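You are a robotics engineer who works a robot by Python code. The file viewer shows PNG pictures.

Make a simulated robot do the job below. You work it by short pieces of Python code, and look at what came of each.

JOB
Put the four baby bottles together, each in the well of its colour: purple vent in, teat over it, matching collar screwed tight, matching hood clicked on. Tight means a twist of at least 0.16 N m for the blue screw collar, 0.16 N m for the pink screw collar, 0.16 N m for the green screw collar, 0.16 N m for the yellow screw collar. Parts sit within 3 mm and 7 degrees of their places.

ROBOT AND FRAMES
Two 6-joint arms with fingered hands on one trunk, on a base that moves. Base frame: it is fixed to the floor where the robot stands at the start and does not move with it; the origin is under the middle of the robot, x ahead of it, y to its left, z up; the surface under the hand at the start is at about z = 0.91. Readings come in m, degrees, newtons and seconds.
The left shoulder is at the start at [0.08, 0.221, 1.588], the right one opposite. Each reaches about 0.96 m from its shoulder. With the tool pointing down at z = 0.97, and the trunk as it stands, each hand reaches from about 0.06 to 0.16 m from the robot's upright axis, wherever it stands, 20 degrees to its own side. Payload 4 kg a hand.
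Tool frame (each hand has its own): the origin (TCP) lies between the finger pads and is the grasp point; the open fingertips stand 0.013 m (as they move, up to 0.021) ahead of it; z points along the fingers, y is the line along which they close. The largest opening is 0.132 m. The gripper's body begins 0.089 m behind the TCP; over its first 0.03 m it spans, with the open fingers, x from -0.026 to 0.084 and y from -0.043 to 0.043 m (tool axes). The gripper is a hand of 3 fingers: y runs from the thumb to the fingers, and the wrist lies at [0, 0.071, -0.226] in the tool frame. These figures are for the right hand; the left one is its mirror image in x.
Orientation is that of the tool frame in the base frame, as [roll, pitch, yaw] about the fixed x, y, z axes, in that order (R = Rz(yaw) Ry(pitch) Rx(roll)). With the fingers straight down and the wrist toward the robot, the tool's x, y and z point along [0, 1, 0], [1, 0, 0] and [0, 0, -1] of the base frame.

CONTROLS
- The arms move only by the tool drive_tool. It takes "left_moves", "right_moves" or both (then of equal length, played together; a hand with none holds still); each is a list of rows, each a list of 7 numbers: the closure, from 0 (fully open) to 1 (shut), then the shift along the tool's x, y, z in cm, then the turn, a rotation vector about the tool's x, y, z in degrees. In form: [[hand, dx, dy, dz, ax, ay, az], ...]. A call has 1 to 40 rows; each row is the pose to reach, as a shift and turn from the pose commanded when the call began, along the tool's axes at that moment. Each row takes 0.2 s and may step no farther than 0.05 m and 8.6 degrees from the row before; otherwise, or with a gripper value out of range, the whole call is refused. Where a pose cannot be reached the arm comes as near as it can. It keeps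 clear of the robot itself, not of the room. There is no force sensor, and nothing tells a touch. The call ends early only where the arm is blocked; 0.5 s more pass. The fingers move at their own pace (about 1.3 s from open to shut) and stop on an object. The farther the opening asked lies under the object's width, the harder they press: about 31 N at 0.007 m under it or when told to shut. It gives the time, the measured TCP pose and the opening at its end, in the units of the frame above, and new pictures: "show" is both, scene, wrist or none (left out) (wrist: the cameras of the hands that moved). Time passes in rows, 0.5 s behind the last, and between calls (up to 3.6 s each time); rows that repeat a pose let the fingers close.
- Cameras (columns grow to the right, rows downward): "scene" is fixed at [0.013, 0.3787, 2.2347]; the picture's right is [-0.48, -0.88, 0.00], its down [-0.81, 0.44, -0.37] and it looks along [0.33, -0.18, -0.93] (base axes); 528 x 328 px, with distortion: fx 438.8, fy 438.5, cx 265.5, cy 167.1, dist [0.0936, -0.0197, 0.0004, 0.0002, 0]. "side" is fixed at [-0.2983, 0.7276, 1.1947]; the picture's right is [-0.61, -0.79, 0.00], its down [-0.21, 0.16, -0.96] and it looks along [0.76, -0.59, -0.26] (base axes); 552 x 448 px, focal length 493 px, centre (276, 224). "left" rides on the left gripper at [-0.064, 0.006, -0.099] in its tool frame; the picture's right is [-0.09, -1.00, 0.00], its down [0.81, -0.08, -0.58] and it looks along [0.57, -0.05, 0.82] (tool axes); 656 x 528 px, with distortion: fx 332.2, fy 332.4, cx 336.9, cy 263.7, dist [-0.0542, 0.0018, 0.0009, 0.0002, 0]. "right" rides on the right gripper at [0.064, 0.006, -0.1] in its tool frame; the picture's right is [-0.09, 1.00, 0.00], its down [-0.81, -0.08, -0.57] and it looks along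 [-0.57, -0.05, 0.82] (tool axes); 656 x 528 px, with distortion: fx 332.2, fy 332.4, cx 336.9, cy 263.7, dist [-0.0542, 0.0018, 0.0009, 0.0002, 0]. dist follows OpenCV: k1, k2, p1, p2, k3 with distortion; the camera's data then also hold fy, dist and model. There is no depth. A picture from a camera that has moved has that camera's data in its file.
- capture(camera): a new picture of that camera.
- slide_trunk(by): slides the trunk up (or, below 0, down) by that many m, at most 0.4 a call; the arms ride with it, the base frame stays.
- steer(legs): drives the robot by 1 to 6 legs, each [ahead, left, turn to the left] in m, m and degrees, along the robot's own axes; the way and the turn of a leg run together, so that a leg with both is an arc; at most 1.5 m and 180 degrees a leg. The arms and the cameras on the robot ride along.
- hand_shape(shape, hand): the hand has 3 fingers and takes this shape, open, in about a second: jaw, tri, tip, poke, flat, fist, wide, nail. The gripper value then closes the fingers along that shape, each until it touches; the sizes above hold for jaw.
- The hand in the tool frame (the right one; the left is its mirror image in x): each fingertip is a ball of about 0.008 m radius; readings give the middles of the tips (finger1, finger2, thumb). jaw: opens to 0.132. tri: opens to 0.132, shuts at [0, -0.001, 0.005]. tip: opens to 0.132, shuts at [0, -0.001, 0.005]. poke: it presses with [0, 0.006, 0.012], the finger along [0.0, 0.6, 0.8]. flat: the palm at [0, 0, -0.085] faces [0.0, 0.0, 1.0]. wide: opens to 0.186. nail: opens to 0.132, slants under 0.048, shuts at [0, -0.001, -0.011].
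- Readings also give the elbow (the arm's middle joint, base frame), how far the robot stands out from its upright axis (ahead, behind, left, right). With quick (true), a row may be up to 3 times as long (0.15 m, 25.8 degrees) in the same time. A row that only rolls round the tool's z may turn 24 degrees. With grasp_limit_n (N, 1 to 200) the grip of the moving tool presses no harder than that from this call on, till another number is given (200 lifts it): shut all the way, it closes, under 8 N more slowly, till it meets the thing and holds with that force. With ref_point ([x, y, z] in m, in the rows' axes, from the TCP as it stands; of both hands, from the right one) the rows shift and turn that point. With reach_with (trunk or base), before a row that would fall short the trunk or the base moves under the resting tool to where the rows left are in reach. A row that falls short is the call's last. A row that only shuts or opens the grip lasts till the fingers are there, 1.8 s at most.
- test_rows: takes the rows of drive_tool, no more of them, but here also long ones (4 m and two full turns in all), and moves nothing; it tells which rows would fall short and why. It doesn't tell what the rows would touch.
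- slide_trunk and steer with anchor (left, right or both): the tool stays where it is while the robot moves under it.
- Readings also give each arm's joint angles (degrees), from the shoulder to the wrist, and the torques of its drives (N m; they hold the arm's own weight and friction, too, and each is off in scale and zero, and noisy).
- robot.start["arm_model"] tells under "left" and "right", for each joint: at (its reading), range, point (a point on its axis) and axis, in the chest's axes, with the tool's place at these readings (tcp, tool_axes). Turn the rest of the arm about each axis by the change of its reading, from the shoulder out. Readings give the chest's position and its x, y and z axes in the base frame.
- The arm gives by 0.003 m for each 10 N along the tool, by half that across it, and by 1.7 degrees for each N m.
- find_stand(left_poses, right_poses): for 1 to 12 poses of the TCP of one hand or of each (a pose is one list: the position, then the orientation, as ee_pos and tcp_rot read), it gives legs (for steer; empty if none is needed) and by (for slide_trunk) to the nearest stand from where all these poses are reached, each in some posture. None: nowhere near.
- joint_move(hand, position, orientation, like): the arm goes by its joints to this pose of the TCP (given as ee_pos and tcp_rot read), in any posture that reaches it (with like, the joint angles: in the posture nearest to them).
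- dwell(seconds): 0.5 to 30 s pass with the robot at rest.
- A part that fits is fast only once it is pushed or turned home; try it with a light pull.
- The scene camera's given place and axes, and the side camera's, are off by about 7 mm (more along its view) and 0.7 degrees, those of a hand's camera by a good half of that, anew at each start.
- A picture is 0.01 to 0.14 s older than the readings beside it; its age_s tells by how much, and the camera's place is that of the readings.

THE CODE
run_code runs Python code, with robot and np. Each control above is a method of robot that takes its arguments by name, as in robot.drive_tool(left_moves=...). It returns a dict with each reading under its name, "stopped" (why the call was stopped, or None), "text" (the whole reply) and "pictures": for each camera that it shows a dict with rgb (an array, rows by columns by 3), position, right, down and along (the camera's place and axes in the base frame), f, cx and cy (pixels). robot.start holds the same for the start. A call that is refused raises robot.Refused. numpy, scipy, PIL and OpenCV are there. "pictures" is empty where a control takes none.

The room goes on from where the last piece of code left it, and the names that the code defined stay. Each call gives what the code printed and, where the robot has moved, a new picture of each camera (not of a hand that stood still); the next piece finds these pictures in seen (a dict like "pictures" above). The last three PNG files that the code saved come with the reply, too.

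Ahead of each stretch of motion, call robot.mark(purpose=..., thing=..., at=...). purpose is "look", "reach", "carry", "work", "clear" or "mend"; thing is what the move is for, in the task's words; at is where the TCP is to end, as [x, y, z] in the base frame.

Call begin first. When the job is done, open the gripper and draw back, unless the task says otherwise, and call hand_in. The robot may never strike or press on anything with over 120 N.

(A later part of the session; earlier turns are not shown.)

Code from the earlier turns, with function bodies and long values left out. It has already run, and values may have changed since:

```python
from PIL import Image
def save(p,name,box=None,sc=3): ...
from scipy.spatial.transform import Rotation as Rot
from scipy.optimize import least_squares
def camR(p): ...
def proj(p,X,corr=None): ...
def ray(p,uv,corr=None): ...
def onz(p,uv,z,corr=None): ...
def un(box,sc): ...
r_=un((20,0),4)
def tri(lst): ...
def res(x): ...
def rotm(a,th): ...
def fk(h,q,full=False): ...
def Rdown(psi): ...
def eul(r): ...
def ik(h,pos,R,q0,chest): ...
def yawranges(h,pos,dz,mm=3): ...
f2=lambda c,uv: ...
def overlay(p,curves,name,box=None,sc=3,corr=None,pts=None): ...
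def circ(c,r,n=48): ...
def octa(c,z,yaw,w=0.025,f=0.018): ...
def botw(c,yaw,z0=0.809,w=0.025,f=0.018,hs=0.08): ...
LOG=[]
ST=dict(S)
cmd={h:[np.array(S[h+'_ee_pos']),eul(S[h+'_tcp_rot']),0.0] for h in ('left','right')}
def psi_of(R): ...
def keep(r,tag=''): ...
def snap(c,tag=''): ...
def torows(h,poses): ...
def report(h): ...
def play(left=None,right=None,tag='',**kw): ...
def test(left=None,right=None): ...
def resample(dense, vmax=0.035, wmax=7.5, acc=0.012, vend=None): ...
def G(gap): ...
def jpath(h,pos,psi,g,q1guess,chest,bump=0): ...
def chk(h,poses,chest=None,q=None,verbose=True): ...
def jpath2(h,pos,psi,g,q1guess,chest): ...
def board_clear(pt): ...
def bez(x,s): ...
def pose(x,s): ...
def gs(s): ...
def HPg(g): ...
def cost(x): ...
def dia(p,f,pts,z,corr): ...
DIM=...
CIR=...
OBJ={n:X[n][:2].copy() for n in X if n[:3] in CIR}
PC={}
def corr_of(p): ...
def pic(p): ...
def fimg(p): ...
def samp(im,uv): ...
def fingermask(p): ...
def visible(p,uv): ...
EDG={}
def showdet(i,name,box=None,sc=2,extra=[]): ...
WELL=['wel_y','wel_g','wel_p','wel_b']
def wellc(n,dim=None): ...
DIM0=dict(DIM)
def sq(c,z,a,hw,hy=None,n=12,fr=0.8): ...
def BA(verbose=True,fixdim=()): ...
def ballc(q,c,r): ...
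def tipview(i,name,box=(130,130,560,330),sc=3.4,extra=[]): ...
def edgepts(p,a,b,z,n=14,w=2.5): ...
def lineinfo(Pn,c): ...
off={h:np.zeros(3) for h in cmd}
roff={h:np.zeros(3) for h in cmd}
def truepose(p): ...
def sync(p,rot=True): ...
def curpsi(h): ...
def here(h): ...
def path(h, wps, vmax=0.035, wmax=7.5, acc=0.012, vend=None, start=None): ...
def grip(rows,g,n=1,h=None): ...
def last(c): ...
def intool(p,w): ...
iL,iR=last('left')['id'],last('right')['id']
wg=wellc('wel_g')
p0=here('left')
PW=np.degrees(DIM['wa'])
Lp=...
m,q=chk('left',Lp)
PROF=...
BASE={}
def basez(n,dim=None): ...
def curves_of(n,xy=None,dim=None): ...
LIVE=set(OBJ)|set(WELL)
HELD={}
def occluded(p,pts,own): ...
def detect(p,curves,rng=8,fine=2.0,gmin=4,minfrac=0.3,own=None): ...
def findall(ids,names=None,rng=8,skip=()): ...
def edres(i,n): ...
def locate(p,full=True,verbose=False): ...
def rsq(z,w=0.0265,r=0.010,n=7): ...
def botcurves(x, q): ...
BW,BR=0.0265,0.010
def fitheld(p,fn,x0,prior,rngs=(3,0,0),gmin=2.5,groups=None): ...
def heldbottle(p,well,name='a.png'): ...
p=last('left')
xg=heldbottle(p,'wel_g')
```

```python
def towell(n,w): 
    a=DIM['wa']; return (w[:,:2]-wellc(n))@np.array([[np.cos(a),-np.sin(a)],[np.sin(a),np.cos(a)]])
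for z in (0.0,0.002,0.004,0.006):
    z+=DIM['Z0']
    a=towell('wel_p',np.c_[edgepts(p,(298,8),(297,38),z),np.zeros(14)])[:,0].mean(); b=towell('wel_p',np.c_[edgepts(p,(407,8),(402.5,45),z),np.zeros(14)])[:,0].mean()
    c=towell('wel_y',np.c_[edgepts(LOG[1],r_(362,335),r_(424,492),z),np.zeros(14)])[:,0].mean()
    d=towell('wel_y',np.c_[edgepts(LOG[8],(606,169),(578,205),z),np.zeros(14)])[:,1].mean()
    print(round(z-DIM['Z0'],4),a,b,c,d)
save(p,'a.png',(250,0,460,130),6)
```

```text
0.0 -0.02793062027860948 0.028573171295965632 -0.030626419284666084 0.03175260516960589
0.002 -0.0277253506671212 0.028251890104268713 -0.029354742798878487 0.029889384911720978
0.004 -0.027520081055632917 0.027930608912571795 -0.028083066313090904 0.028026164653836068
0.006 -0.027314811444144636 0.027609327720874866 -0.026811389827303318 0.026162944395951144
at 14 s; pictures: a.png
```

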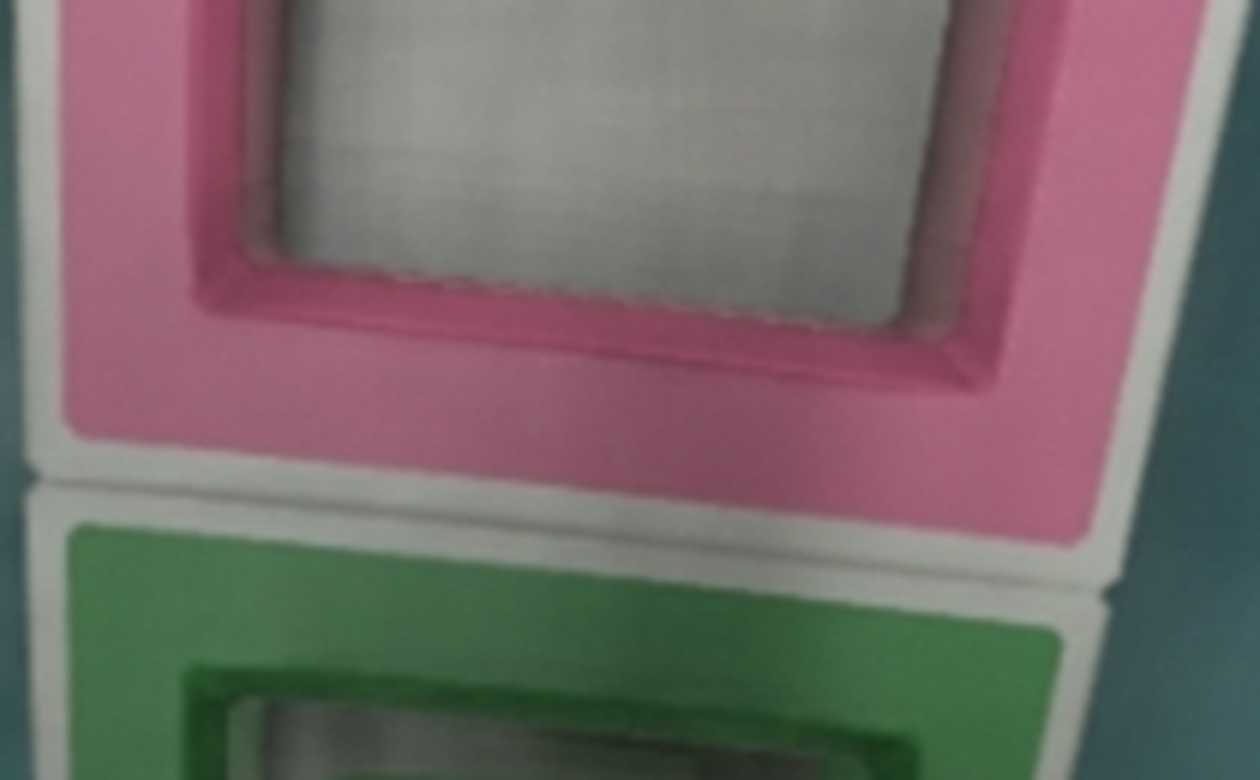

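```python
DIM['wf']=DIM0['wf']=0.0043
def insertbottle(h,x,well,dyaw=None):
    d=wellc(well)-x[:2]-0.02*np.array([x[4],-x[3]]); p0=here(h); dz=DIM['Z0']+DIM['wf']-x[2]
    dyaw=(np.degrees(DIM['wa']-x[5])+45)%90-45; ps=curpsi(h)+np.degrees(roff[h][2])+dyaw
    return path(h,[(p0+[*d,-0.003],ps,None,0.002,0.006),(p0+[*d,-0.015],ps,None,0.002,0.006),(p0+[*d,dz-0.0003],ps,None,0,0.012)],vend=0.002)
Lp=insertbottle('left',xg,'wel_g'); print(len(Lp))
r=play(left=Lp,tag='ing',show='wrist'); p=last('left'); locate(p,False); x=heldbottle(p,'wel_g')
```

```text
6
left pos [0.439  0.0548 0.8839] psi -178.40 err mm [-0.3 -1.5  2.9] deg [-0.22 -0.02 -0.13] gap 0.0495 q [-30.2, -7.8, 0.0, 100.6, -23.2, -59.2, -142.0] tq [0.1, 4.46, 0.18, 7.73, -0.15, 0.26, -0.18]
pic 15 PC [ 1.4  1.2 -0. ] [0.01 0.08 0.03] used ['col_y', 'hood_p', 'teatD', 'wel_g', 'wel_p'] dropped []
left true [0.4404 0.056  0.8839] off mm [ 1.1 -0.3  2.9] rot [-0.21  0.06 -0.11]
fit rms px [(0, 60, 0.19), (1, 56, 0.29), (2, 19, 0.34), (3, 21, 0.5), (4, 9, 0.63)]
foot [0.4396 0.0557 0.8134] tilt [ 0.18 -0.33] yaw 2.56 in tool [-0.0002  0.0009  0.0705] well [0.4399 0.0544] d mm [ 0.3 -1.3] well yaw 1.8495340189144585
at 15 s; pictures: scene, left, side, a.png
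```

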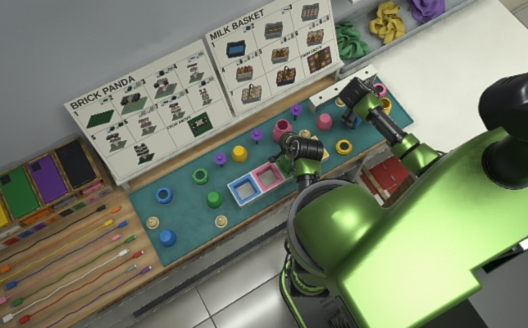

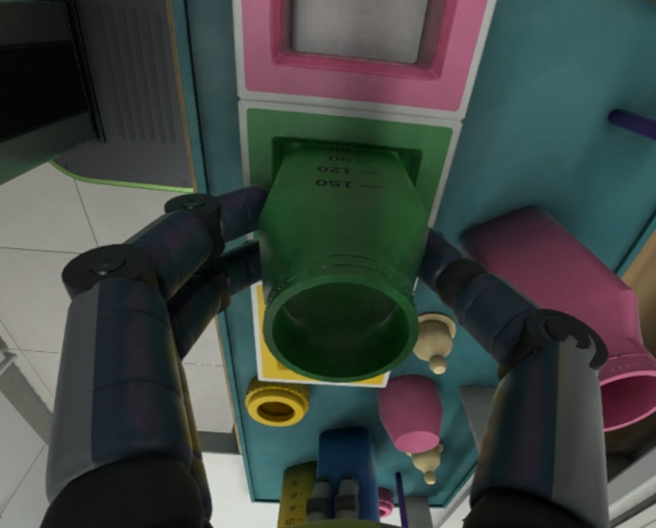

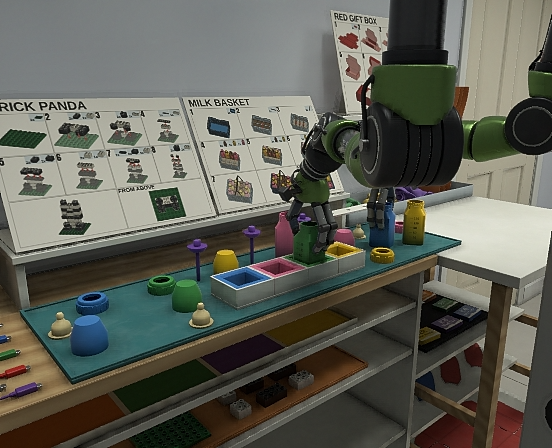

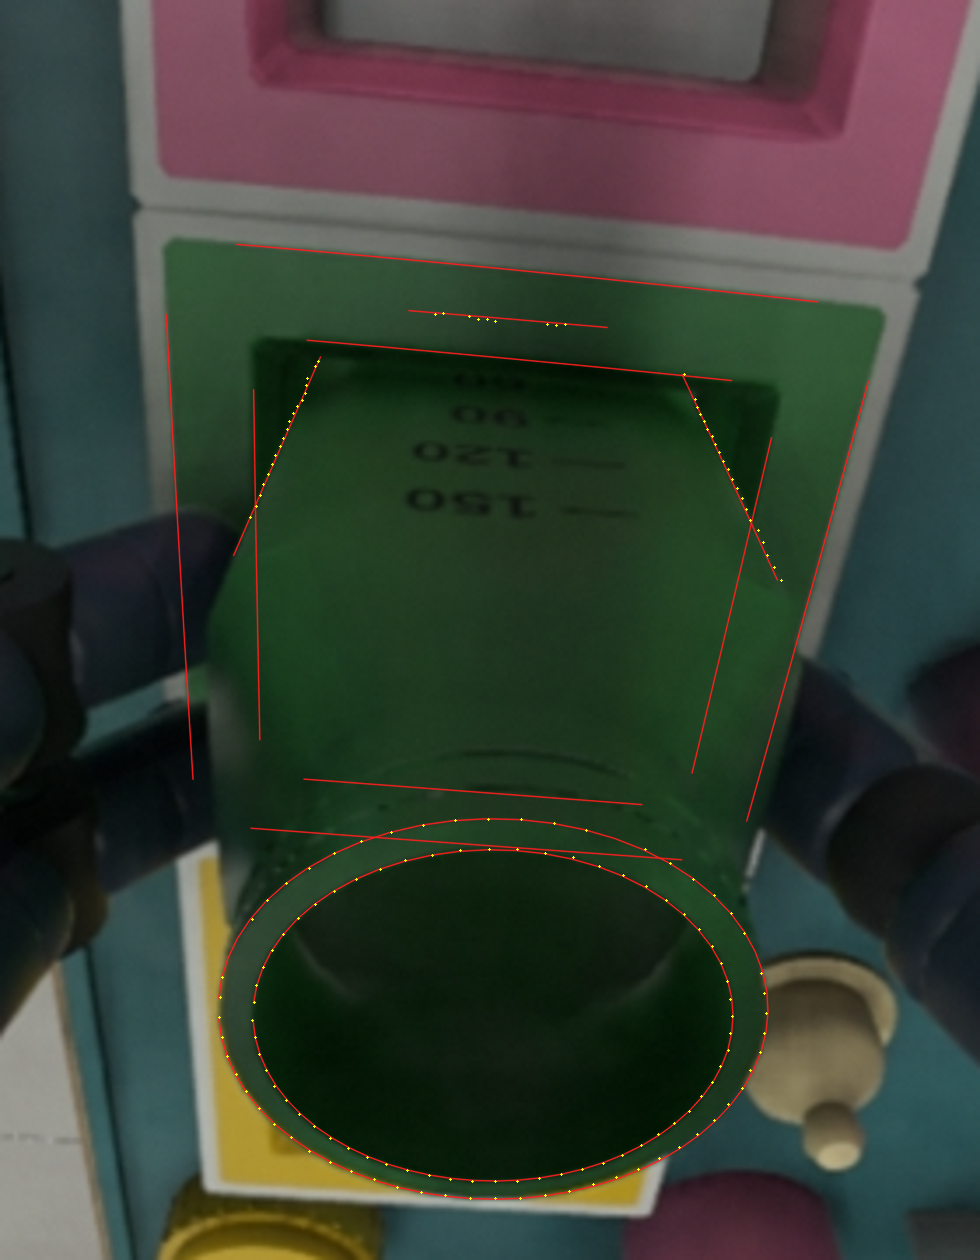

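```python
p0=here('left'); v1=OBJ['vent1']
rel=path('left',[(p0+[0,0,-0.001],None,0.072)]); rel=grip(rel[-1:],G(0.072),1)
robot.mark(purpose='clear',thing='green baby bottle',at=[p0[0],p0[1],0.95])
Lp=rel+path('left',[([p0[0],p0[1],0.96],-178,0.072,0.03),([*v1,0.955],-135,0.058,0.03),([*v1,0.918],-135,0.058)],start=rel[-1],vmax=0.04)
chk('left',Lp)
robot.mark(purpose='reach',thing='purple vent (after letting go of the green bottle)',at=[*v1,0.887])
r=play(left=Lp,tag='overv1',show='wrist')
HELD.pop('left'); OBJ['bot@g']=x[:2].copy(); BASE['bot@g']=('wf',); LIVE.add('bot@g'); LIVE.discard('wel_g')
p=last('left'); locate(p,verbose=True); showdet(p['id'],'a.png'); print(intool(p,[*OBJ['vent1'],DIM['Z0']+DIM['vh']]),OBJ['vent1'])
```

```text
left margins [30 30 29 28 26 25 26 28 30 33 35 38 40 42 43] q end [  -2.    7.    0.   89.  -30.  -69. -129.]
left pos [0.5544 0.2539 0.916 ] psi -134.80 err mm [-0.7 -2.2  0.9] deg [0.28 0.13 0.09] gap 0.0584 q [-2.6, 6.0, 0.0, 90.9, -30.8, -70.3, -128.8] tq [-0.49, 10.4, 0.05, 8.38, -0.59, 0.41, -0.09]
scene [ 2.1  7.1 -8.3] [-1.15 -0.1   0.48] sd [5.2 5.3 2.8]
side [10.5 -0.   2.9] [-0.27 -0.1  -0.14] sd [3.2 3.5 2.2]
left [-0.7 -0.7 -1.1] [-0.09  0.04 -0.21] sd [0.6 1.1 1.5]
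right [2.1 0.5 2.9] [-0.56  0.11  0.16] sd [0.7 1.2 1.6]
2 [ 0.3  0.1 -0.9] [-0.    0.03 -0.05]; 5 [-0.4 -0.3 -1.1] [-0.02 -0.   -0.02]; 6 [0.5 0.3 0.6] [-0.   -0.09 -0.01]; 7 [ 0.1 -0.1  1. ] [-0.01  0.06  0.04]; 8 [-0.2  0.2 -0.3] [0.01 0.01 0.  ]; 11 [0.5 0.3 0.4] [ 0.08 -0.02 -0.06]; 12 [ 0.5 -0.3  0.1] [ 0.   -0.   -0.03]; 14 [-0.6 -0.5 -0.3] [-0.08  0.    0.  ]; 15 [ 1.   0.8 -0.1] [-0.01  0.02 -0.02]; 16 [-1.2 -0.1 -0.3] [0.05 0.06 0.08]; 
{'Z0': 0.8072, 'bh': 0.108, 'bri': 0.0183, 'bro': 0.0209, 'ch': 0.0205, 'cri': 0.0162, 'cro': 0.0236, 'hh': 0.0441, 'hr': 0.0181, 'vh': 0.075, 'vr': 0.0205, 'th': 0.0011, 'tr': 0.0206, 'rh': 0.0729, 'rr': 0.0059, 'wh': 0.038, 'wx': 0.4423, 'wy': -0.0336, 'wa': 0.0337, 'wp': 0.0877, 'wo': 0.0408, 'wi': 0.031, 'vk': 0.0861, 'tt': 0.0345, 'woy': 0.0408, 'wf': 0.0043}
bad: [((1, 'wel_y'), 1.0), ((14, 'hole2'), 0.61), ((14, 'wel_g'), 0.53), ((15, 'wel_p'), 1.01), ((3, 'col_g'), 1.22), ((0, 'teatA'), 1.28)]
pic 16 PC [-1.2 -0.1 -0.3] [0.05 0.06 0.08] used ['col_g', 'hood_y', 'vent1', 'vent2', 'wel_b', 'wel_p'] dropped []
left true [0.5532 0.2538 0.9157] off mm [-1.9 -2.3  0.6] rot [0.33 0.19 0.18]
[ 0.0013 -0.0041  0.0335] [0.5569 0.2561]
at 19 s; pictures: scene, left, side, a.png
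```

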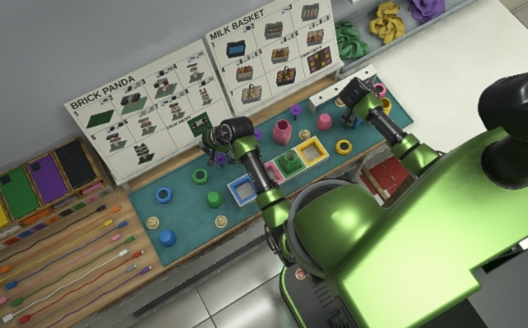

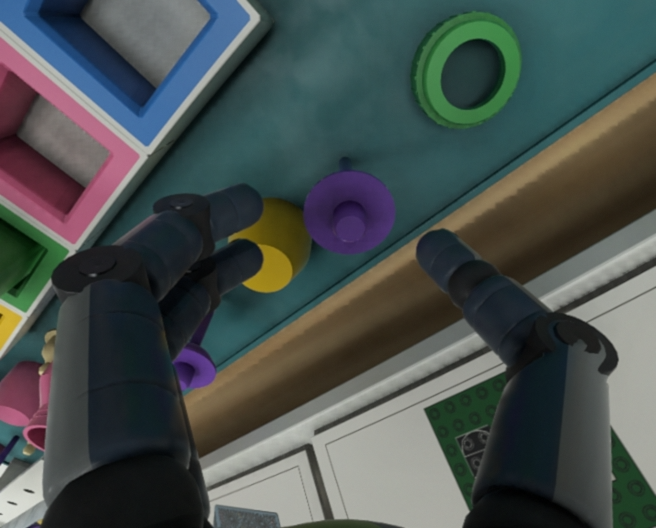

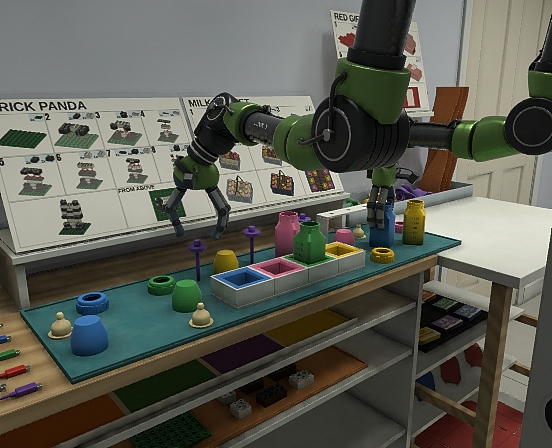

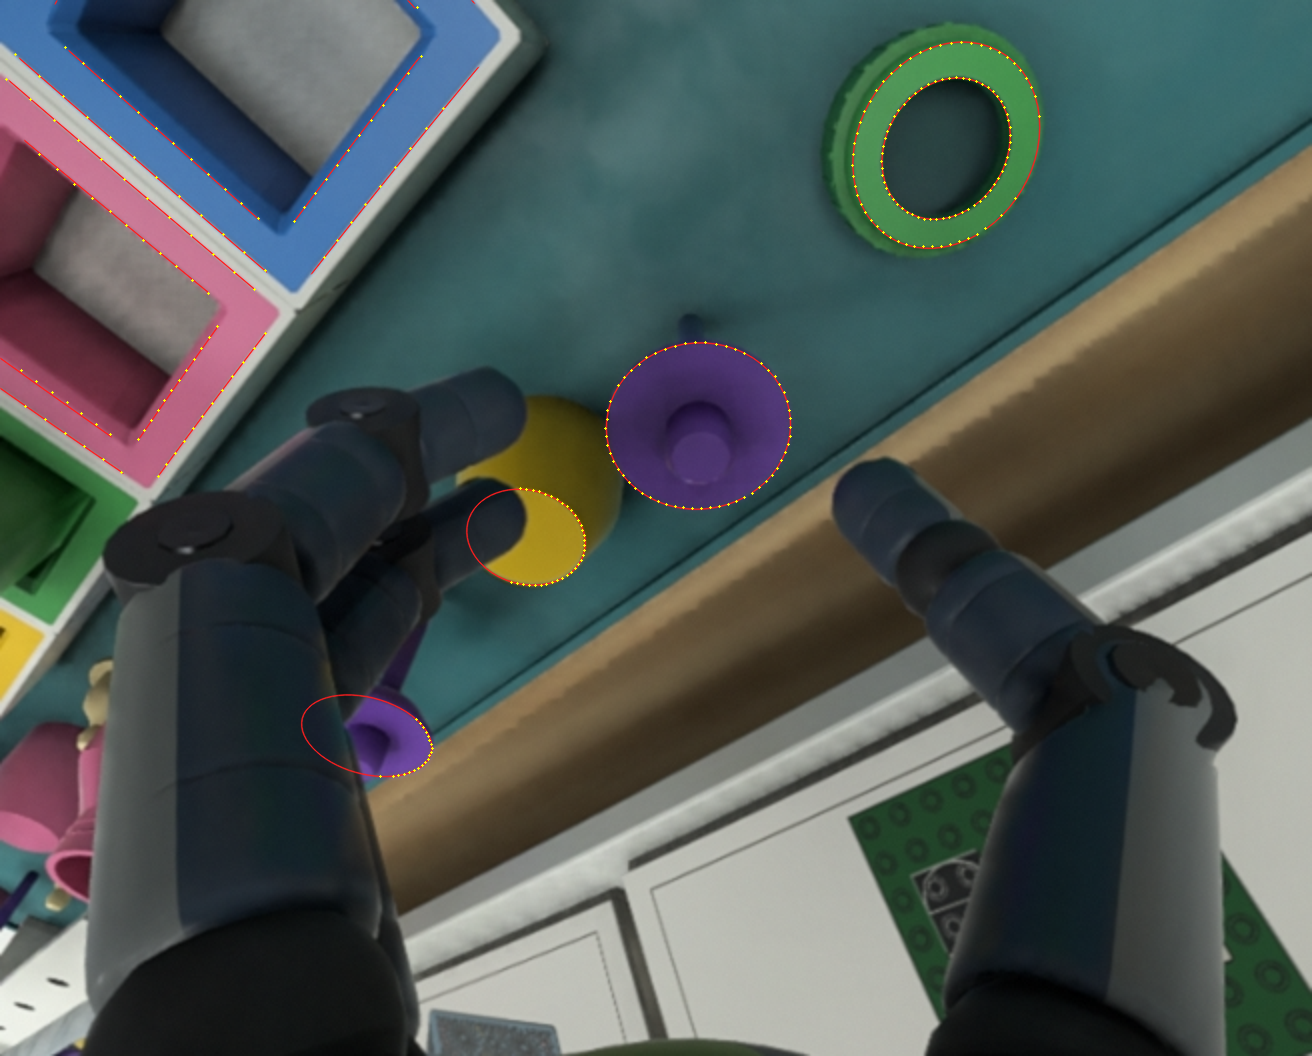

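```python
def aim(h,w,t,psi):  # TCP place that puts world point w at tool point t
    return np.array(w)-Rdown(psi)@np.array(t)
TV=[0,0.0009,0.0036]
tgt=aim('left',[*OBJ['vent1'],DIM['Z0']+DIM['vh']],TV,-135)
Lp=path('left',[(tgt+[0,0,0.018],-135,0.056,0.008),(tgt,-135,0.052)],vmax=0.012,vend=0.002)
r=play(left=Lp,tag='atv1',show='wrist'); p=last('left'); locate(p,False); print(intool(p,[*OBJ['vent1'],DIM['Z0']+DIM['vh']]),ST['left_fingertips'])
tipview(p['id'],'a.png',(200,130,480,330),4.5); save(snap('side'),'b.png',(160,190,240,290),10)
```

```text
left pos [0.5572 0.2573 0.886 ] psi -134.90 err mm [-2.3 -1.8  0.8] deg [0.05 0.19 0.28] gap 0.0519 q [-1.7, 6.7, 0.0, 85.2, -30.8, -65.4, -126.8] tq [-0.71, 9.69, 0.21, 8.6, -0.58, 0.4, -0.09]
pic 17 PC [0.  0.2 0.2] [-0.08  0.03  0.09] used ['col_g', 'hood_y', 'vent1', 'wel_b', 'wel_p'] dropped []
left true [0.5572 0.2575 0.8862] off mm [-2.3 -1.6  1. ] rot [-0.03  0.22  0.37]
[0.0007 0.0011 0.0041] [[-0.0119, 0.0343, 0.0046], [0.012, 0.034, 0.0046], [0.0, -0.0358, 0.0032]]
at 20 s; pictures: scene, left, side, a.png, b.png
```

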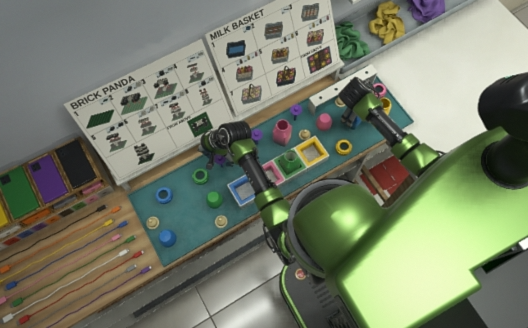

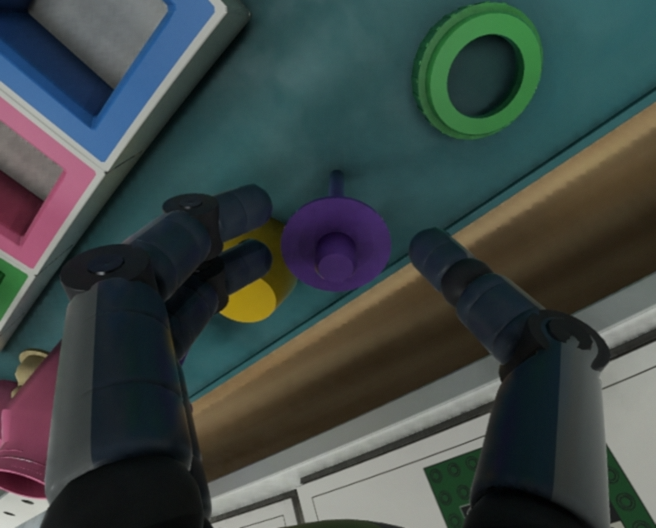

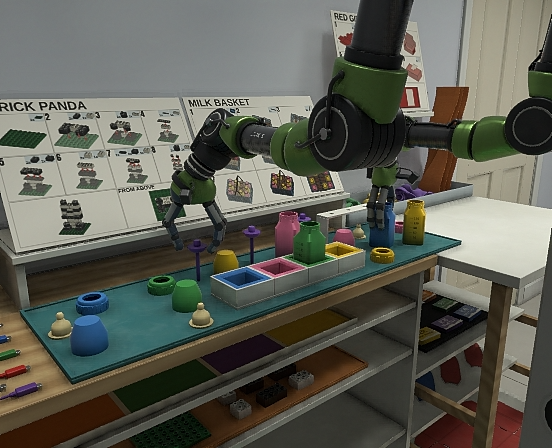

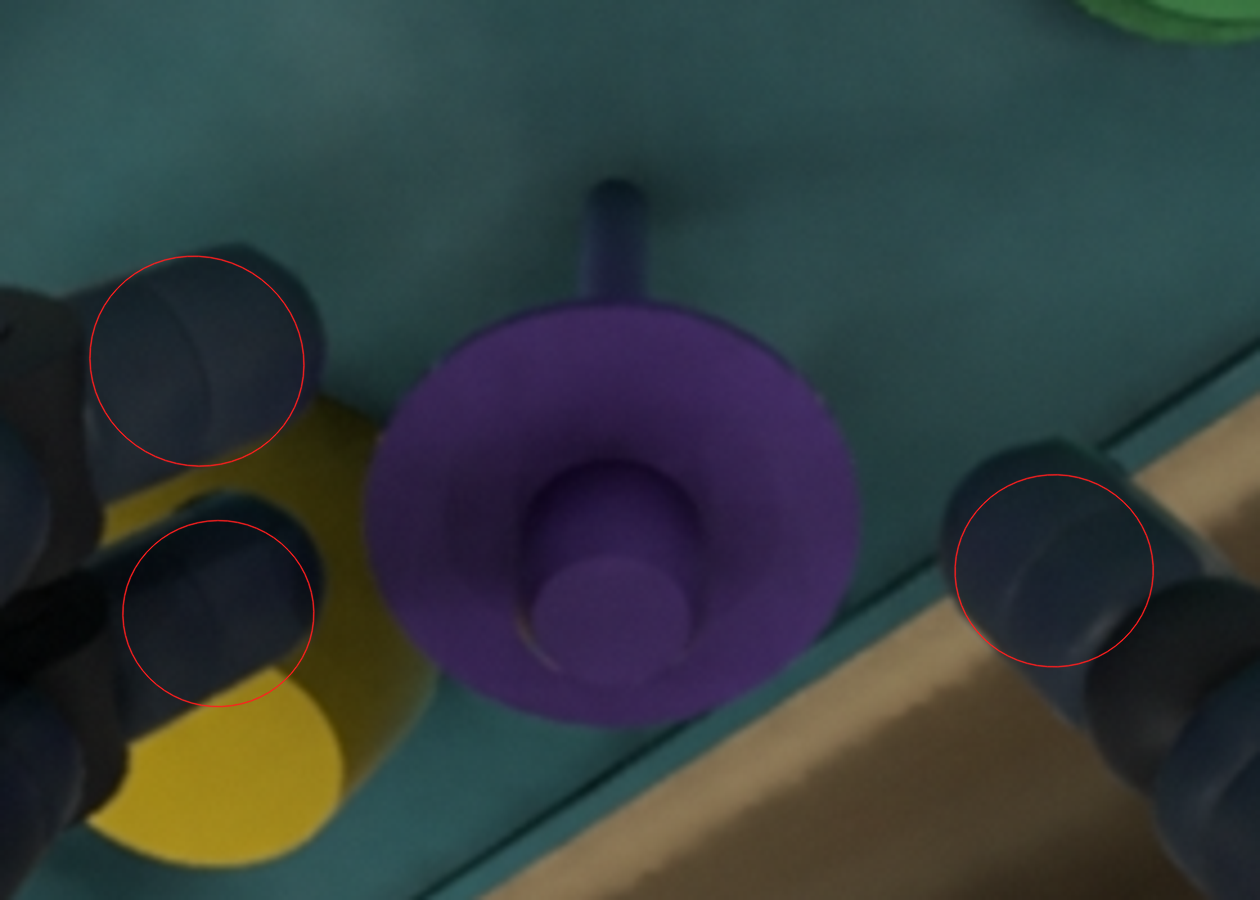

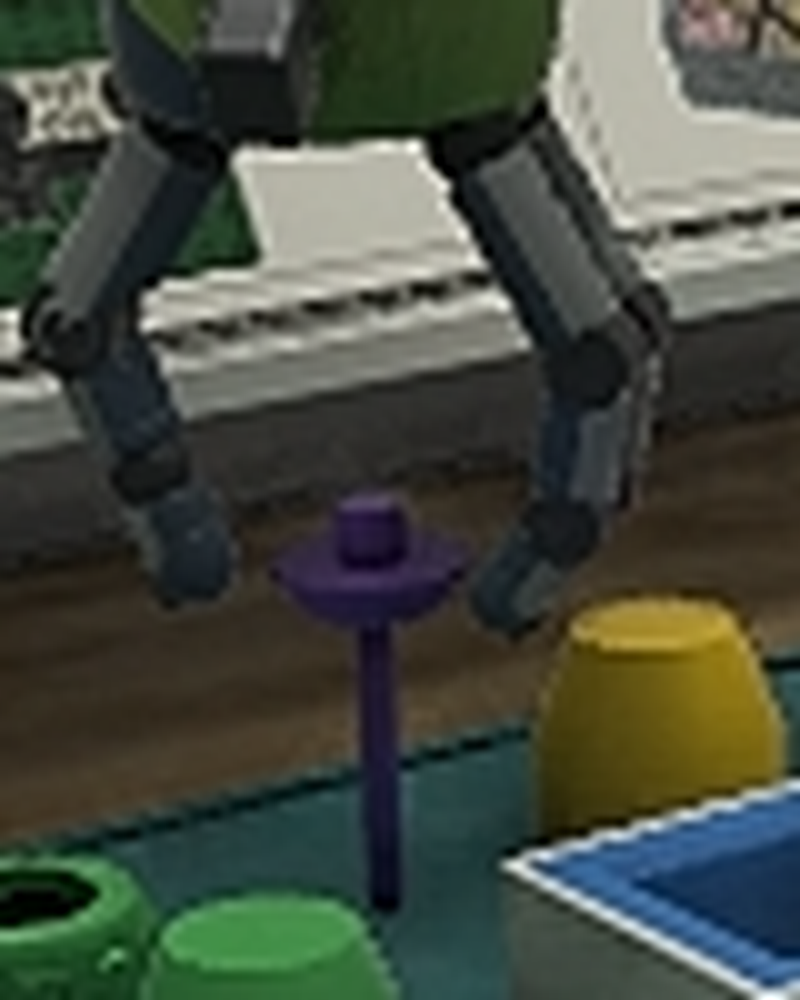

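```python
def ventcurves(x,q):
    # x: middle of the disc's top, tilt x, tilt y
    R=Rot.from_rotvec([x[3],x[4],0]).as_matrix(); T=lambda a:np.array(a)@R.T+x[:3]
    cs=[T(circ([0,0,0],DIM['vr'],60)[:-1]),T(circ([0,0,0.0113],0.0061,30)[:-1])]
    c=R.T@(q['position']-x[:3]); n=np.array([-c[1],c[0],0]); n/=np.linalg.norm(n)
    for s in (1,-1): cs.append(T(s*0.0036*n+np.outer(np.linspace(-0.073,-0.048,12),[0,0,1])))
    return cs
def heldvent(p,name='a.png',t=TV,extra=[]):
    o,R=truepose(p); x0=np.r_[o+R@t,0,0]
    x,cs,E=fitheld(p,ventcurves,x0,np.array([.003,.003,.003,.06,.06]),rngs=(7,2,0),groups=[[0],[1],[2,3]],gmin=2)
    print('disc',x[:3],'tilt',np.round(np.degrees(x[3:5]),2),'in tool',intool(p,x[:3]))
    overlay(pic(p),cs+extra,name,(220,100,460,340),4.5,None,E); return x
x=heldvent(p,None)
robot.mark(purpose='reach',thing='purple vent',at=list(here('left')))
r=play(left=grip([],1.0,h='left'),tag='gripv1',grasp_limit_n=5,show='wrist'); print(ST['left_fingertips'],ST['time'])
LIVE.discard('vent1'); HELD['left']=('ven',np.array([0,0,0.0786]))
p=last('left'); locate(p,False); x=heldvent(p)
```

```text
fit rms px [(0, 56, 0.27), (1, 25, 0.35), (2, 9, 1.87), (3, 11, 0.66)]
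disc [0.5566 0.2563 0.8829] tilt [1.06 0.88] in tool [0.0004 0.0012 0.0033]
left pos [0.5571 0.2573 0.8861] psi -134.90 err mm [-2.4 -1.8  0.9] deg [0.12 0.12 0.28] gap 0.027 q [-1.7, 6.7, 0.0, 85.3, -30.9, -65.4, -126.8] tq [-0.38, 10.08, 0.26, 8.84, -0.53, 0.32, -0.16]
[[-0.0118, 0.0186, 0.0038], [0.0119, 0.0206, 0.005], [0.0, -0.0195, 0.0025]] 21.6
pic 19 PC [-0.1  0.2  0.1] [-0.06  0.1   0.07] used ['col_g', 'teatC', 'wel_b', 'wel_p'] dropped []
left true [0.557  0.2575 0.8862] off mm [-2.4 -1.6  1. ] rot [0.06 0.22 0.34]
fit rms px [(0, 13, 0.4), (1, 16, 0.8), (2, 6, 0.38), (3, 2, 0.24)]
disc [0.563  0.2542 0.8746] tilt [-7.88 -9.98] in tool [ 0.0065 -0.0019  0.0116]
at 22 s; pictures: scene, left, side, a.png
```

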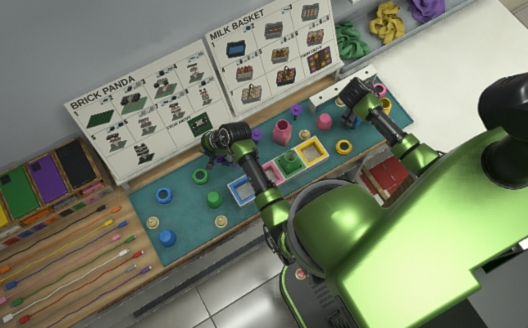

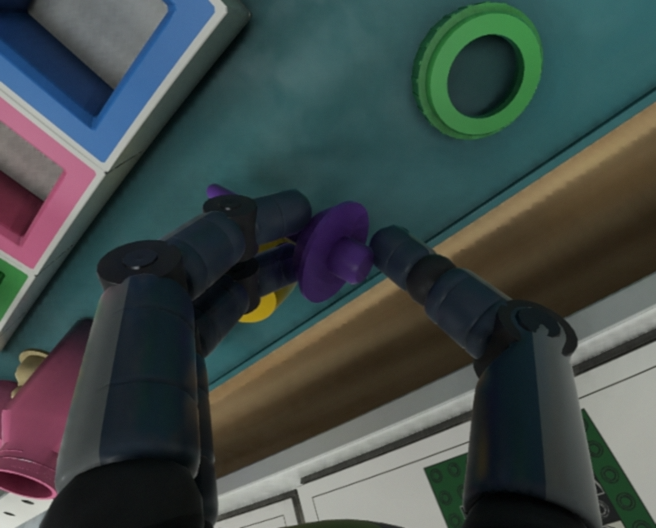

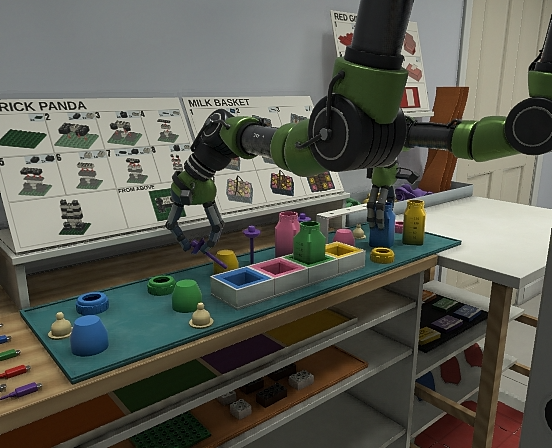

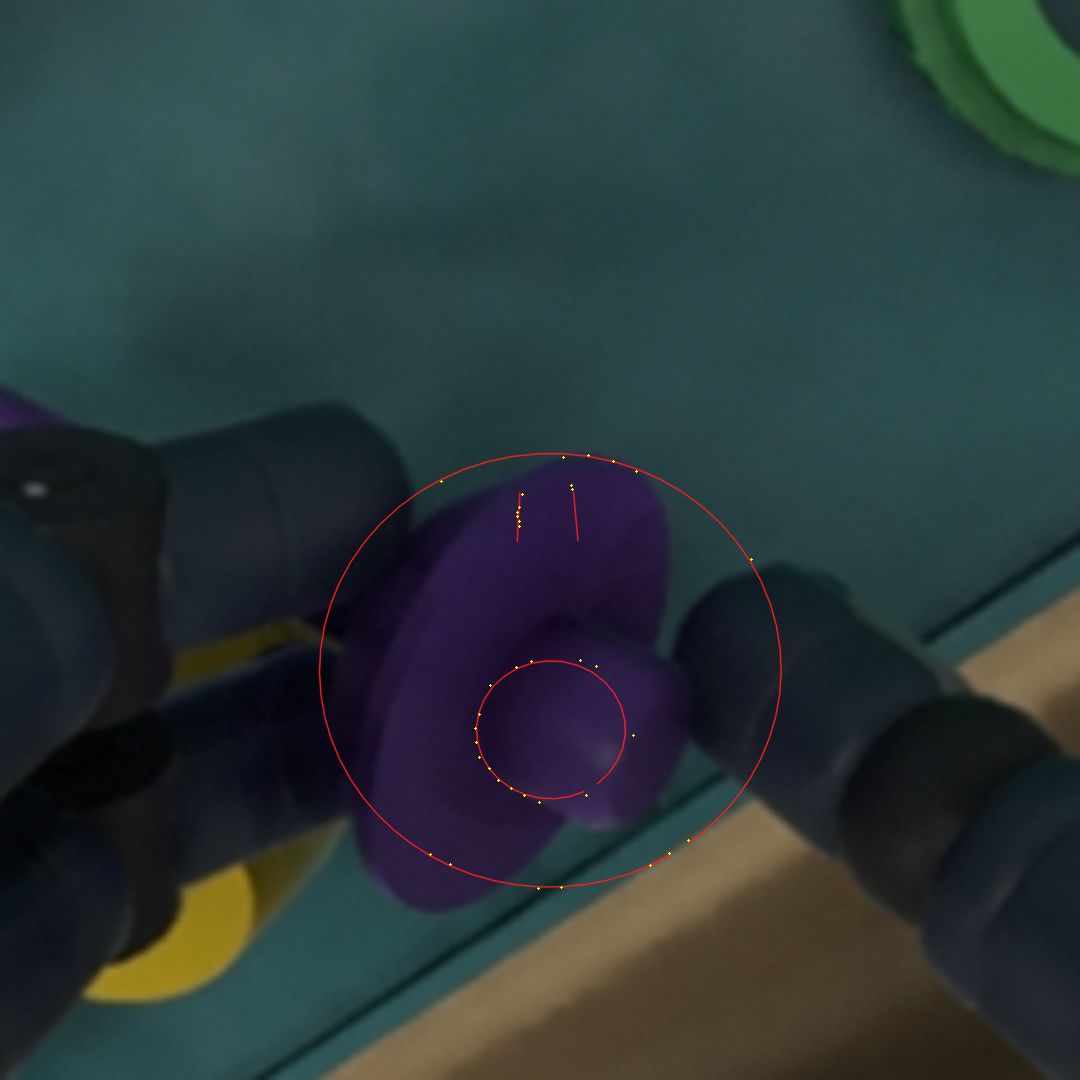

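```python
ps=snap('side'); pl_=snap('left'); PC[pl_['id']]=PC[p['id']].copy()
print(np.abs(pl_['rgb'].astype(int)-p['rgb'])[170:310,190:400].mean())
im=np.clip((pl_['rgb']/255.)**0.6*300,0,255).astype(np.uint8)
save(im,'a.png',(190,160,430,320),6); save(ps,'b.png',(170,215,250,285),14)
```

```text
2.2847392290249435
at 22 s; pictures: a.png, b.png
```

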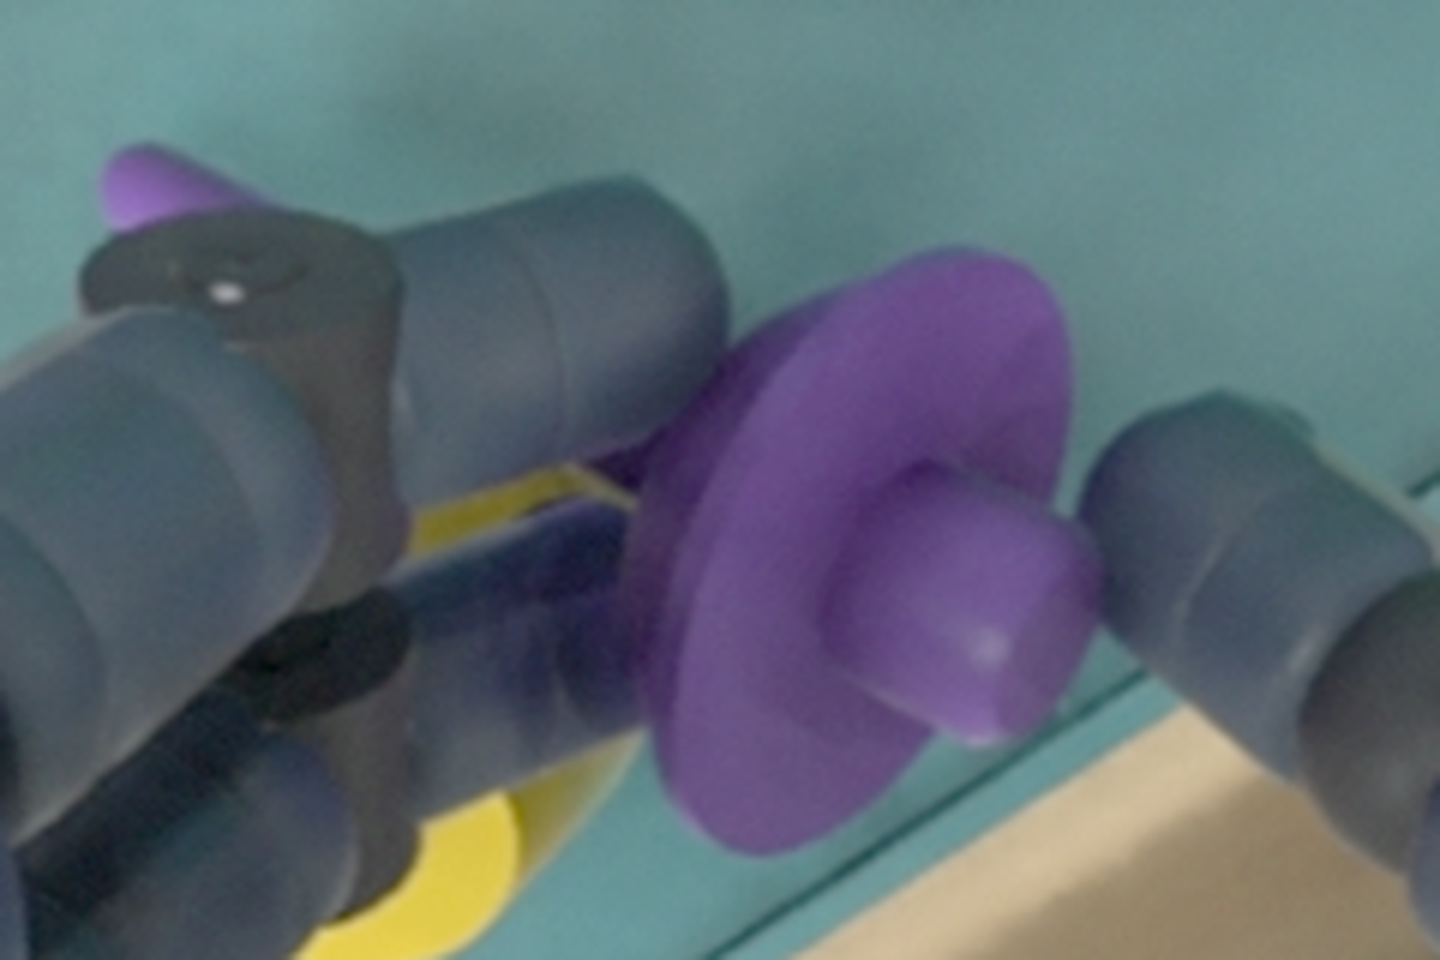

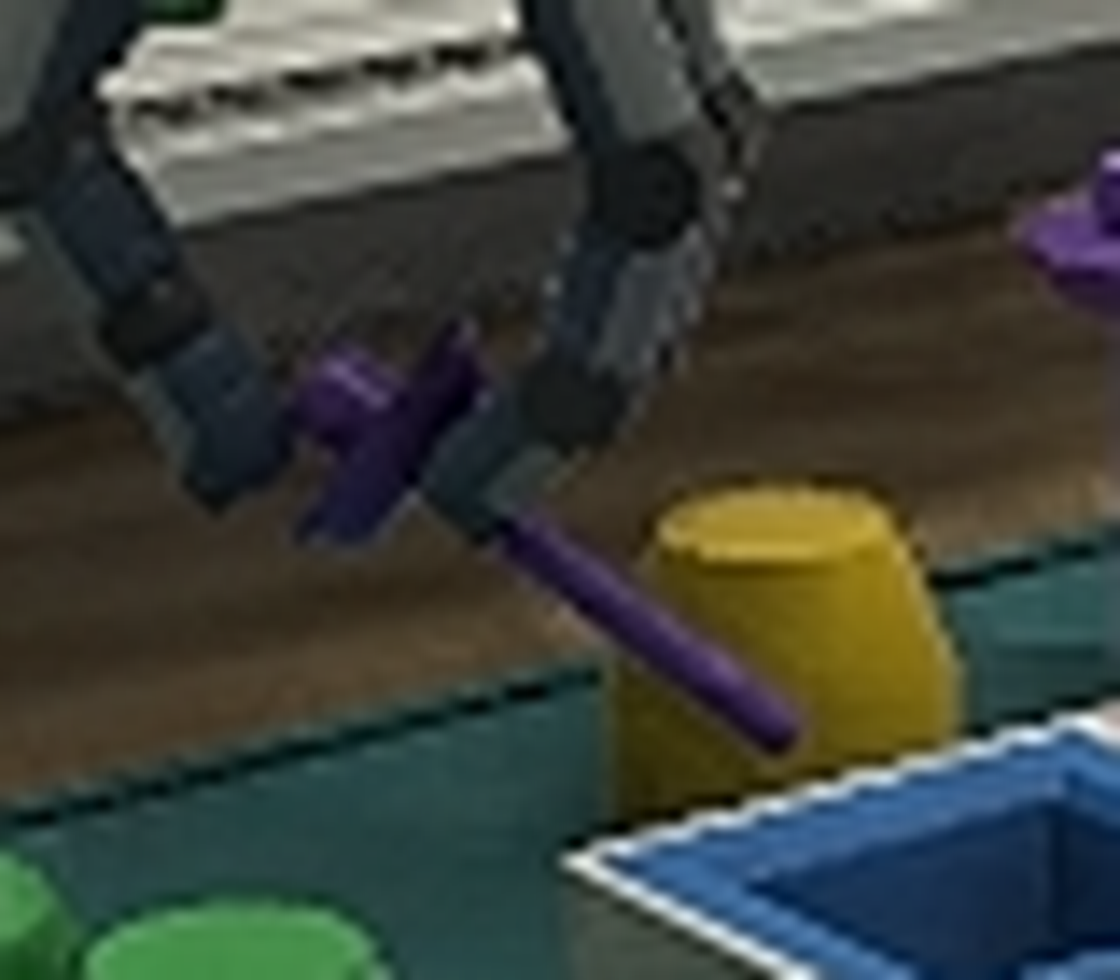

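```python
a_=un((190,160),6); s_=un((170,215),14)
rim=np.array([a_(*u) for u in [(965,245),(1072,360),(1055,500),(765,857),(662,740),(690,570),(760,425),(920,745),(1030,275),(700,830)]])
ql=pic(pl_); qs=pic(ps)
def vframe(x): return Rot.from_rotvec([x[3],x[4],0]).as_matrix()
def f(x):
    R=vframe(x); c=proj(ql,circ([0,0,0],DIM['vr'],720)@R.T+x[:3]); r=[np.linalg.norm(c-u,axis=1).min() for u in rim]
    tip=x[:3]+R@[0,0,-0.075]
    return np.r_[r,(proj(ql,tip)[0]-a_(135,185))/1.5,(proj(qs,tip)[0]-s_(787,740))/1.0,(proj(ql,x[:3]+R@[0,0,.0113])[0]-a_(1045,640))/2]
o_,R_=truepose(pl_); x0=np.r_[o_+[0,0,-0.002],(R_[:,0]*np.radians(-55))[:2]]
o=least_squares(f,x0,x_scale=[1e-3]*3+[.02]*2); xv=o.x; print(xv,np.round(o.fun,1))
vc=R_.T@(xv[:3]-o_); vs=R_.T@(vframe(xv)@[0,0,-1]); print('disc in tool',vc,'stem in tool',vs,np.degrees(np.arccos(vs[2])))
for t in np.array(ST['left_fingertips']): d=t-vc; print('tip along stem',d@vs,'radial',d-(d@vs)*vs,np.linalg.norm(d-(d@vs)*vs))
def Rtilt(psi,tau): return Rdown(psi)@rotm([1,0,0],np.radians(tau))
print(Rtilt(-180,45)@vs)
bg=np.r_[OBJ['bot@g'],basez('bot@g')+DIM['bh']]; chest=np.array(ST['chest position'])
for psi in (-135,-150,-165,-180,-195,-210):
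    for tau in (40,55):
        q=np.array(ST['left_joint angles']); ms=[]
        for s in np.linspace(0,1,25):
            q,e,m=ik('left',(1-s)*o_+s*(bg+[0,0,.09]),Rtilt(-135+s*(psi+135),s*tau),q,chest); ms.append(m if e<1e-3 else -99)
        q2,e,m=ik('left',bg+[0,0,.025],Rtilt(psi,tau),q,chest); pts=fk('left',q2,True)[2]+chest
        print(psi,tau,round(min(ms)),np.round(q),round(m),np.round(q2),'wrist',np.round(pts[4],2),'elbow',np.round(pts[2],2))
```

```text
[ 0.5587  0.2554  0.8823 -0.6536  0.6567] [ 0.3  0.6  0.7  0.4  0.3  0.2  0.2  0.3  1.4  0.8  0.6  0.2  0.2 -0.6 -0.8 -0.2]
disc in tool [0.0026 0.0003 0.0039] stem in tool [-0.006   0.7973  0.6035] 52.87576354000741
tip along stem 0.014623310948517144 radial [-0.0143  0.0067 -0.0089] 0.018126564992870024
tip along stem 0.01680041465577037 radial [ 0.0094  0.0069 -0.009 ] 0.014775630811296406
tip along stem -0.01660924897298136 radial [-0.0027 -0.0065  0.0086] 0.011148791913062
[-0.137   0.006  -0.9906]
-135 40 15 [ -54.   -1.    0.   98.  -81. -100.  -96.] 17 [-54.  -0.   0.  86. -79. -98. -85.] wrist [ 0.3  -0.08  1.07] elbow [0.1  0.19 1.13]
-135 55 12 [ -58.    1.    0.   87.  -95. -103.  -89.] 11 [ -58.    3.    0.   73.  -92. -104.  -77.] wrist [ 0.28 -0.1   1.02] elbow [0.11 0.17 1.14]
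-150 40 29 [-54.  -9.   0. 106. -79. -86. -98.] 31 [-54.  -8.   0.  94. -80. -84. -87.] wrist [ 0.27 -0.04  1.07] elbow [0.07 0.23 1.13]
-150 55 26 [-59.  -8.   0.  96. -95. -89. -88.] 25 [-59.  -6.   0.  83. -95. -90. -77.] wrist [ 0.25 -0.06  1.02] elbow [0.08 0.22 1.13]
-165 40 34 [ -52.  -16.    0.  113.  -77.  -69. -101.] 46 [-52. -16.   0. 101. -81. -67. -89.] wrist [0.25 0.   1.07] elbow [0.04 0.27 1.14]
-165 55 41 [-57. -17.   0. 104. -96. -73. -85.] 41 [-57. -15.   0.  91. -99. -74. -74.] wrist [ 0.22 -0.    1.02] elbow [0.05 0.27 1.14]
-180 40 29 [ -45.  -23.    0.  118.  -72.  -47. -106.] 41 [-45. -22.   0. 106. -82. -45. -91.] wrist [0.24 0.06 1.07] elbow [0.01 0.29 1.15]
-180 55 37 [ -50.  -25.    0.  109. -101.  -51.  -79.] 44 [ -50.  -22.    0.   96. -109.  -54.  -66.] wrist [0.22 0.06 1.02] elbow [0.01 0.3  1.15]
-195 40 27 [ -34.  -28.    0.  120.  -55.  -23. -124.] 38 [-34. -26.   0. 109. -81. -19. -96.] wrist [0.25 0.11 1.07] elbow [-0.03  0.29  1.15]
-195 55 34 [ -36.  -30.    0.  112. -120.  -25.  -59.] 29 [ -36.  -27.    0.   99. -135.  -31.  -42.] wrist [0.22 0.11 1.02] elbow [-0.03  0.3   1.16]
-210 40 -50 [ -19.  -28.    0.  121.   41.  -17. -222.] -87 [ -19.  -27.    0.  109.   77.  -11. -259.] wrist [0.27 0.16 1.07] elbow [-0.05  0.26  1.16]
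-210 55 -61 [ -17.  -31.    0.  113. -225.  -18.   45.] -46 [ -17.  -27.    0.  100. -210.  -26.   28.] wrist [0.25 0.17 1.02] elbow [-0.05  0.26  1.16]
at 22 s; pictures: none, as the robot has not moved
```

```python
def path2(h,K,rad,sp,vmax=0.03,wmax=6,acc=0.01,vend=None):
    # K rows: x,y,z,psi,tau,g in true coordinates; the first row is the present pose
    K=[np.array(k,float) for k in K]; L=lambda a,b:max(np.linalg.norm(a[:3]-b[:3]),1e-6); D=[];cur=K[0]
    for i in range(1,len(K)):
        if i<len(K)-1 and rad[i]>0:
            A=K[i]+(K[i-1]-K[i])*min(rad[i]/L(K[i],K[i-1]),0.5); Bq=K[i]+(K[i+1]-K[i])*min(rad[i]/L(K[i],K[i+1]),0.5)
            D+=[(cur+s*(A-cur),sp[i]) for s in np.linspace(0,1,30)[:-1]]+[((1-s)**2*A+2*s*(1-s)*K[i]+s*s*Bq,max(sp[i],sp[i+1])) for s in np.linspace(0,1,20)[:-1]]; cur=Bq
        else: D+=[(cur+s*(K[i]-cur),sp[i]) for s in np.linspace(0,1,30)[:-1]]; cur=K[i]
    D.append((cur,sp[-1])); r0=Rot.from_matrix(cmd[h][1]@Rtilt(K[0][3],K[0][4]).T)
    return resample([(k[:3]-off[h],r0.as_matrix()@Rtilt(k[3],k[4]),k[5],v) for k,v in D],vmax,wmax,acc,vend)
PS,TAU=-172,43; Rv=Rtilt(PS,TAU); sv=Rv@vs; uh=np.array([np.cos(np.radians(PS)),np.sin(np.radians(PS)),0]); print(sv)
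disc_end=bg+[0,0,0.030]-0.004*uh
tcp_end=disc_end-Rv@vc; tcp_hi=tcp_end-sv*0.056
p0=here('left')
Lp=path2('left',[[*p0,-135,0,1],[p0[0],p0[1],0.96,-137,4,1],[tcp_hi[0]+.01,tcp_hi[1]+.02,tcp_hi[2]+0.02,PS,TAU,1],[*tcp_hi,PS,TAU,1]],[0,.04,.02,0],[0,.025,.03,.015])
chk('left',Lp); print(test(left=Lp))
for pp,R,g in Lp[::2]: print(pp,'tip',pp+off['left']+R@(vc+0.075*vs))
print(bg)
```

```text
[-0.1707 -0.0179 -0.9852]
left margins [44 43 41 40 40 39 37 34 32 31 30 30 31 33 34] q end [-47. -20.   0. 113. -80. -56. -98.]
every row is in reach
left fingertips at the last pose, as now bent (base frame): [[0.439, 0.07, 0.991], [0.442, 0.047, 0.99], [0.467, 0.062, 1.018]]
[0.5595 0.2591 0.8934] tip [0.5162 0.2137 0.8448]
[0.5589 0.258  0.9346] tip [0.5162 0.2151 0.8836]
[0.5427 0.2282 0.9707] tip [0.5018 0.1947 0.9122]
[0.5219 0.19   0.9853] tip [0.4853 0.1663 0.9202]
[0.5012 0.1518 0.9999] tip [0.4713 0.1364 0.9295]
[0.4804 0.1136 1.0144] tip [0.4595 0.1046 0.9403]
[0.4602 0.076  1.0205] tip [0.4478 0.0704 0.9446]
[0.4527 0.0611 1.0068] tip [0.4405 0.0555 0.9308]
[0.4396 0.0557 0.9195]
at 22 s; pictures: scene, side
```

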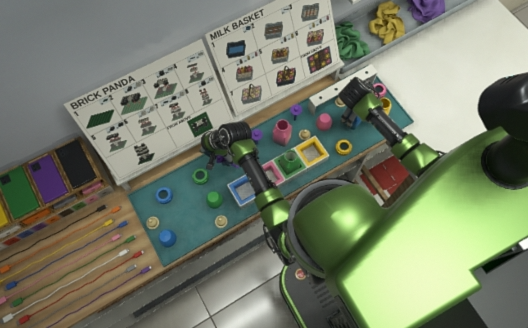

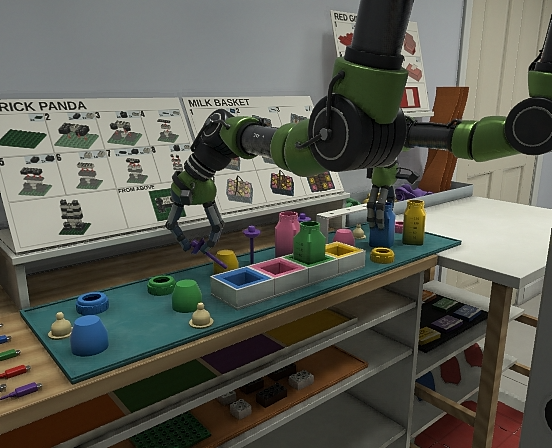

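```python
robot.mark(purpose='mend',thing='purple vent that swung in the fingers, to the green bottle',at=list(tcp_end))
r=play(left=Lp,tag='v1over',show='wrist'); HELD.pop('left')
p=last('left'); locate(p,False); ps=snap('side')
def ventdraw(o,R):
    c=o+R@vc; s=R@vs; a=np.cross(s,[1,0,0]); a/=np.linalg.norm(a); b=np.cross(s,a); t=np.linspace(0,2*np.pi,49)
    return [c+DIM['vr']*(np.outer(np.cos(t),a)+np.outer(np.sin(t),b)),np.array([c,c+0.075*s])]
cs=ventdraw(*truepose(p))+curves_of('bot@g')
overlay(pic(p),cs,'a.png',(100,80,450,380),3.5); overlay(pic(ps),cs,'b.png',(230,130,370,270),7);
```

```text
left pos [0.4522 0.0594 1.0084] psi -171.81 err mm [-0.5 -1.7  1.6] deg [ 0.18 -0.13  0.18] gap 0.0232 q [-48.8, -19.9, 0.0, 113.3, -79.9, -57.5, -98.1] tq [-0.74, 1.92, 0.01, 8.76, -0.88, 0.04, -0.21]
pic 22 PC [-0.9  1.5 -1.7] [-0.28 -0.1  -0.28] used ['bot@g', 'bot_p', 'hole1', 'hole2', 'hole3', 'hole4', 'vent2', 'vent4'] dropped ['wel_p']
left true [0.4513 0.0609 1.0067] off mm [-1.5 -0.1 -0.1] rot [-0.11 -0.24 -0.1 ]
at 25 s; pictures: scene, left, side, a.png, b.png
```

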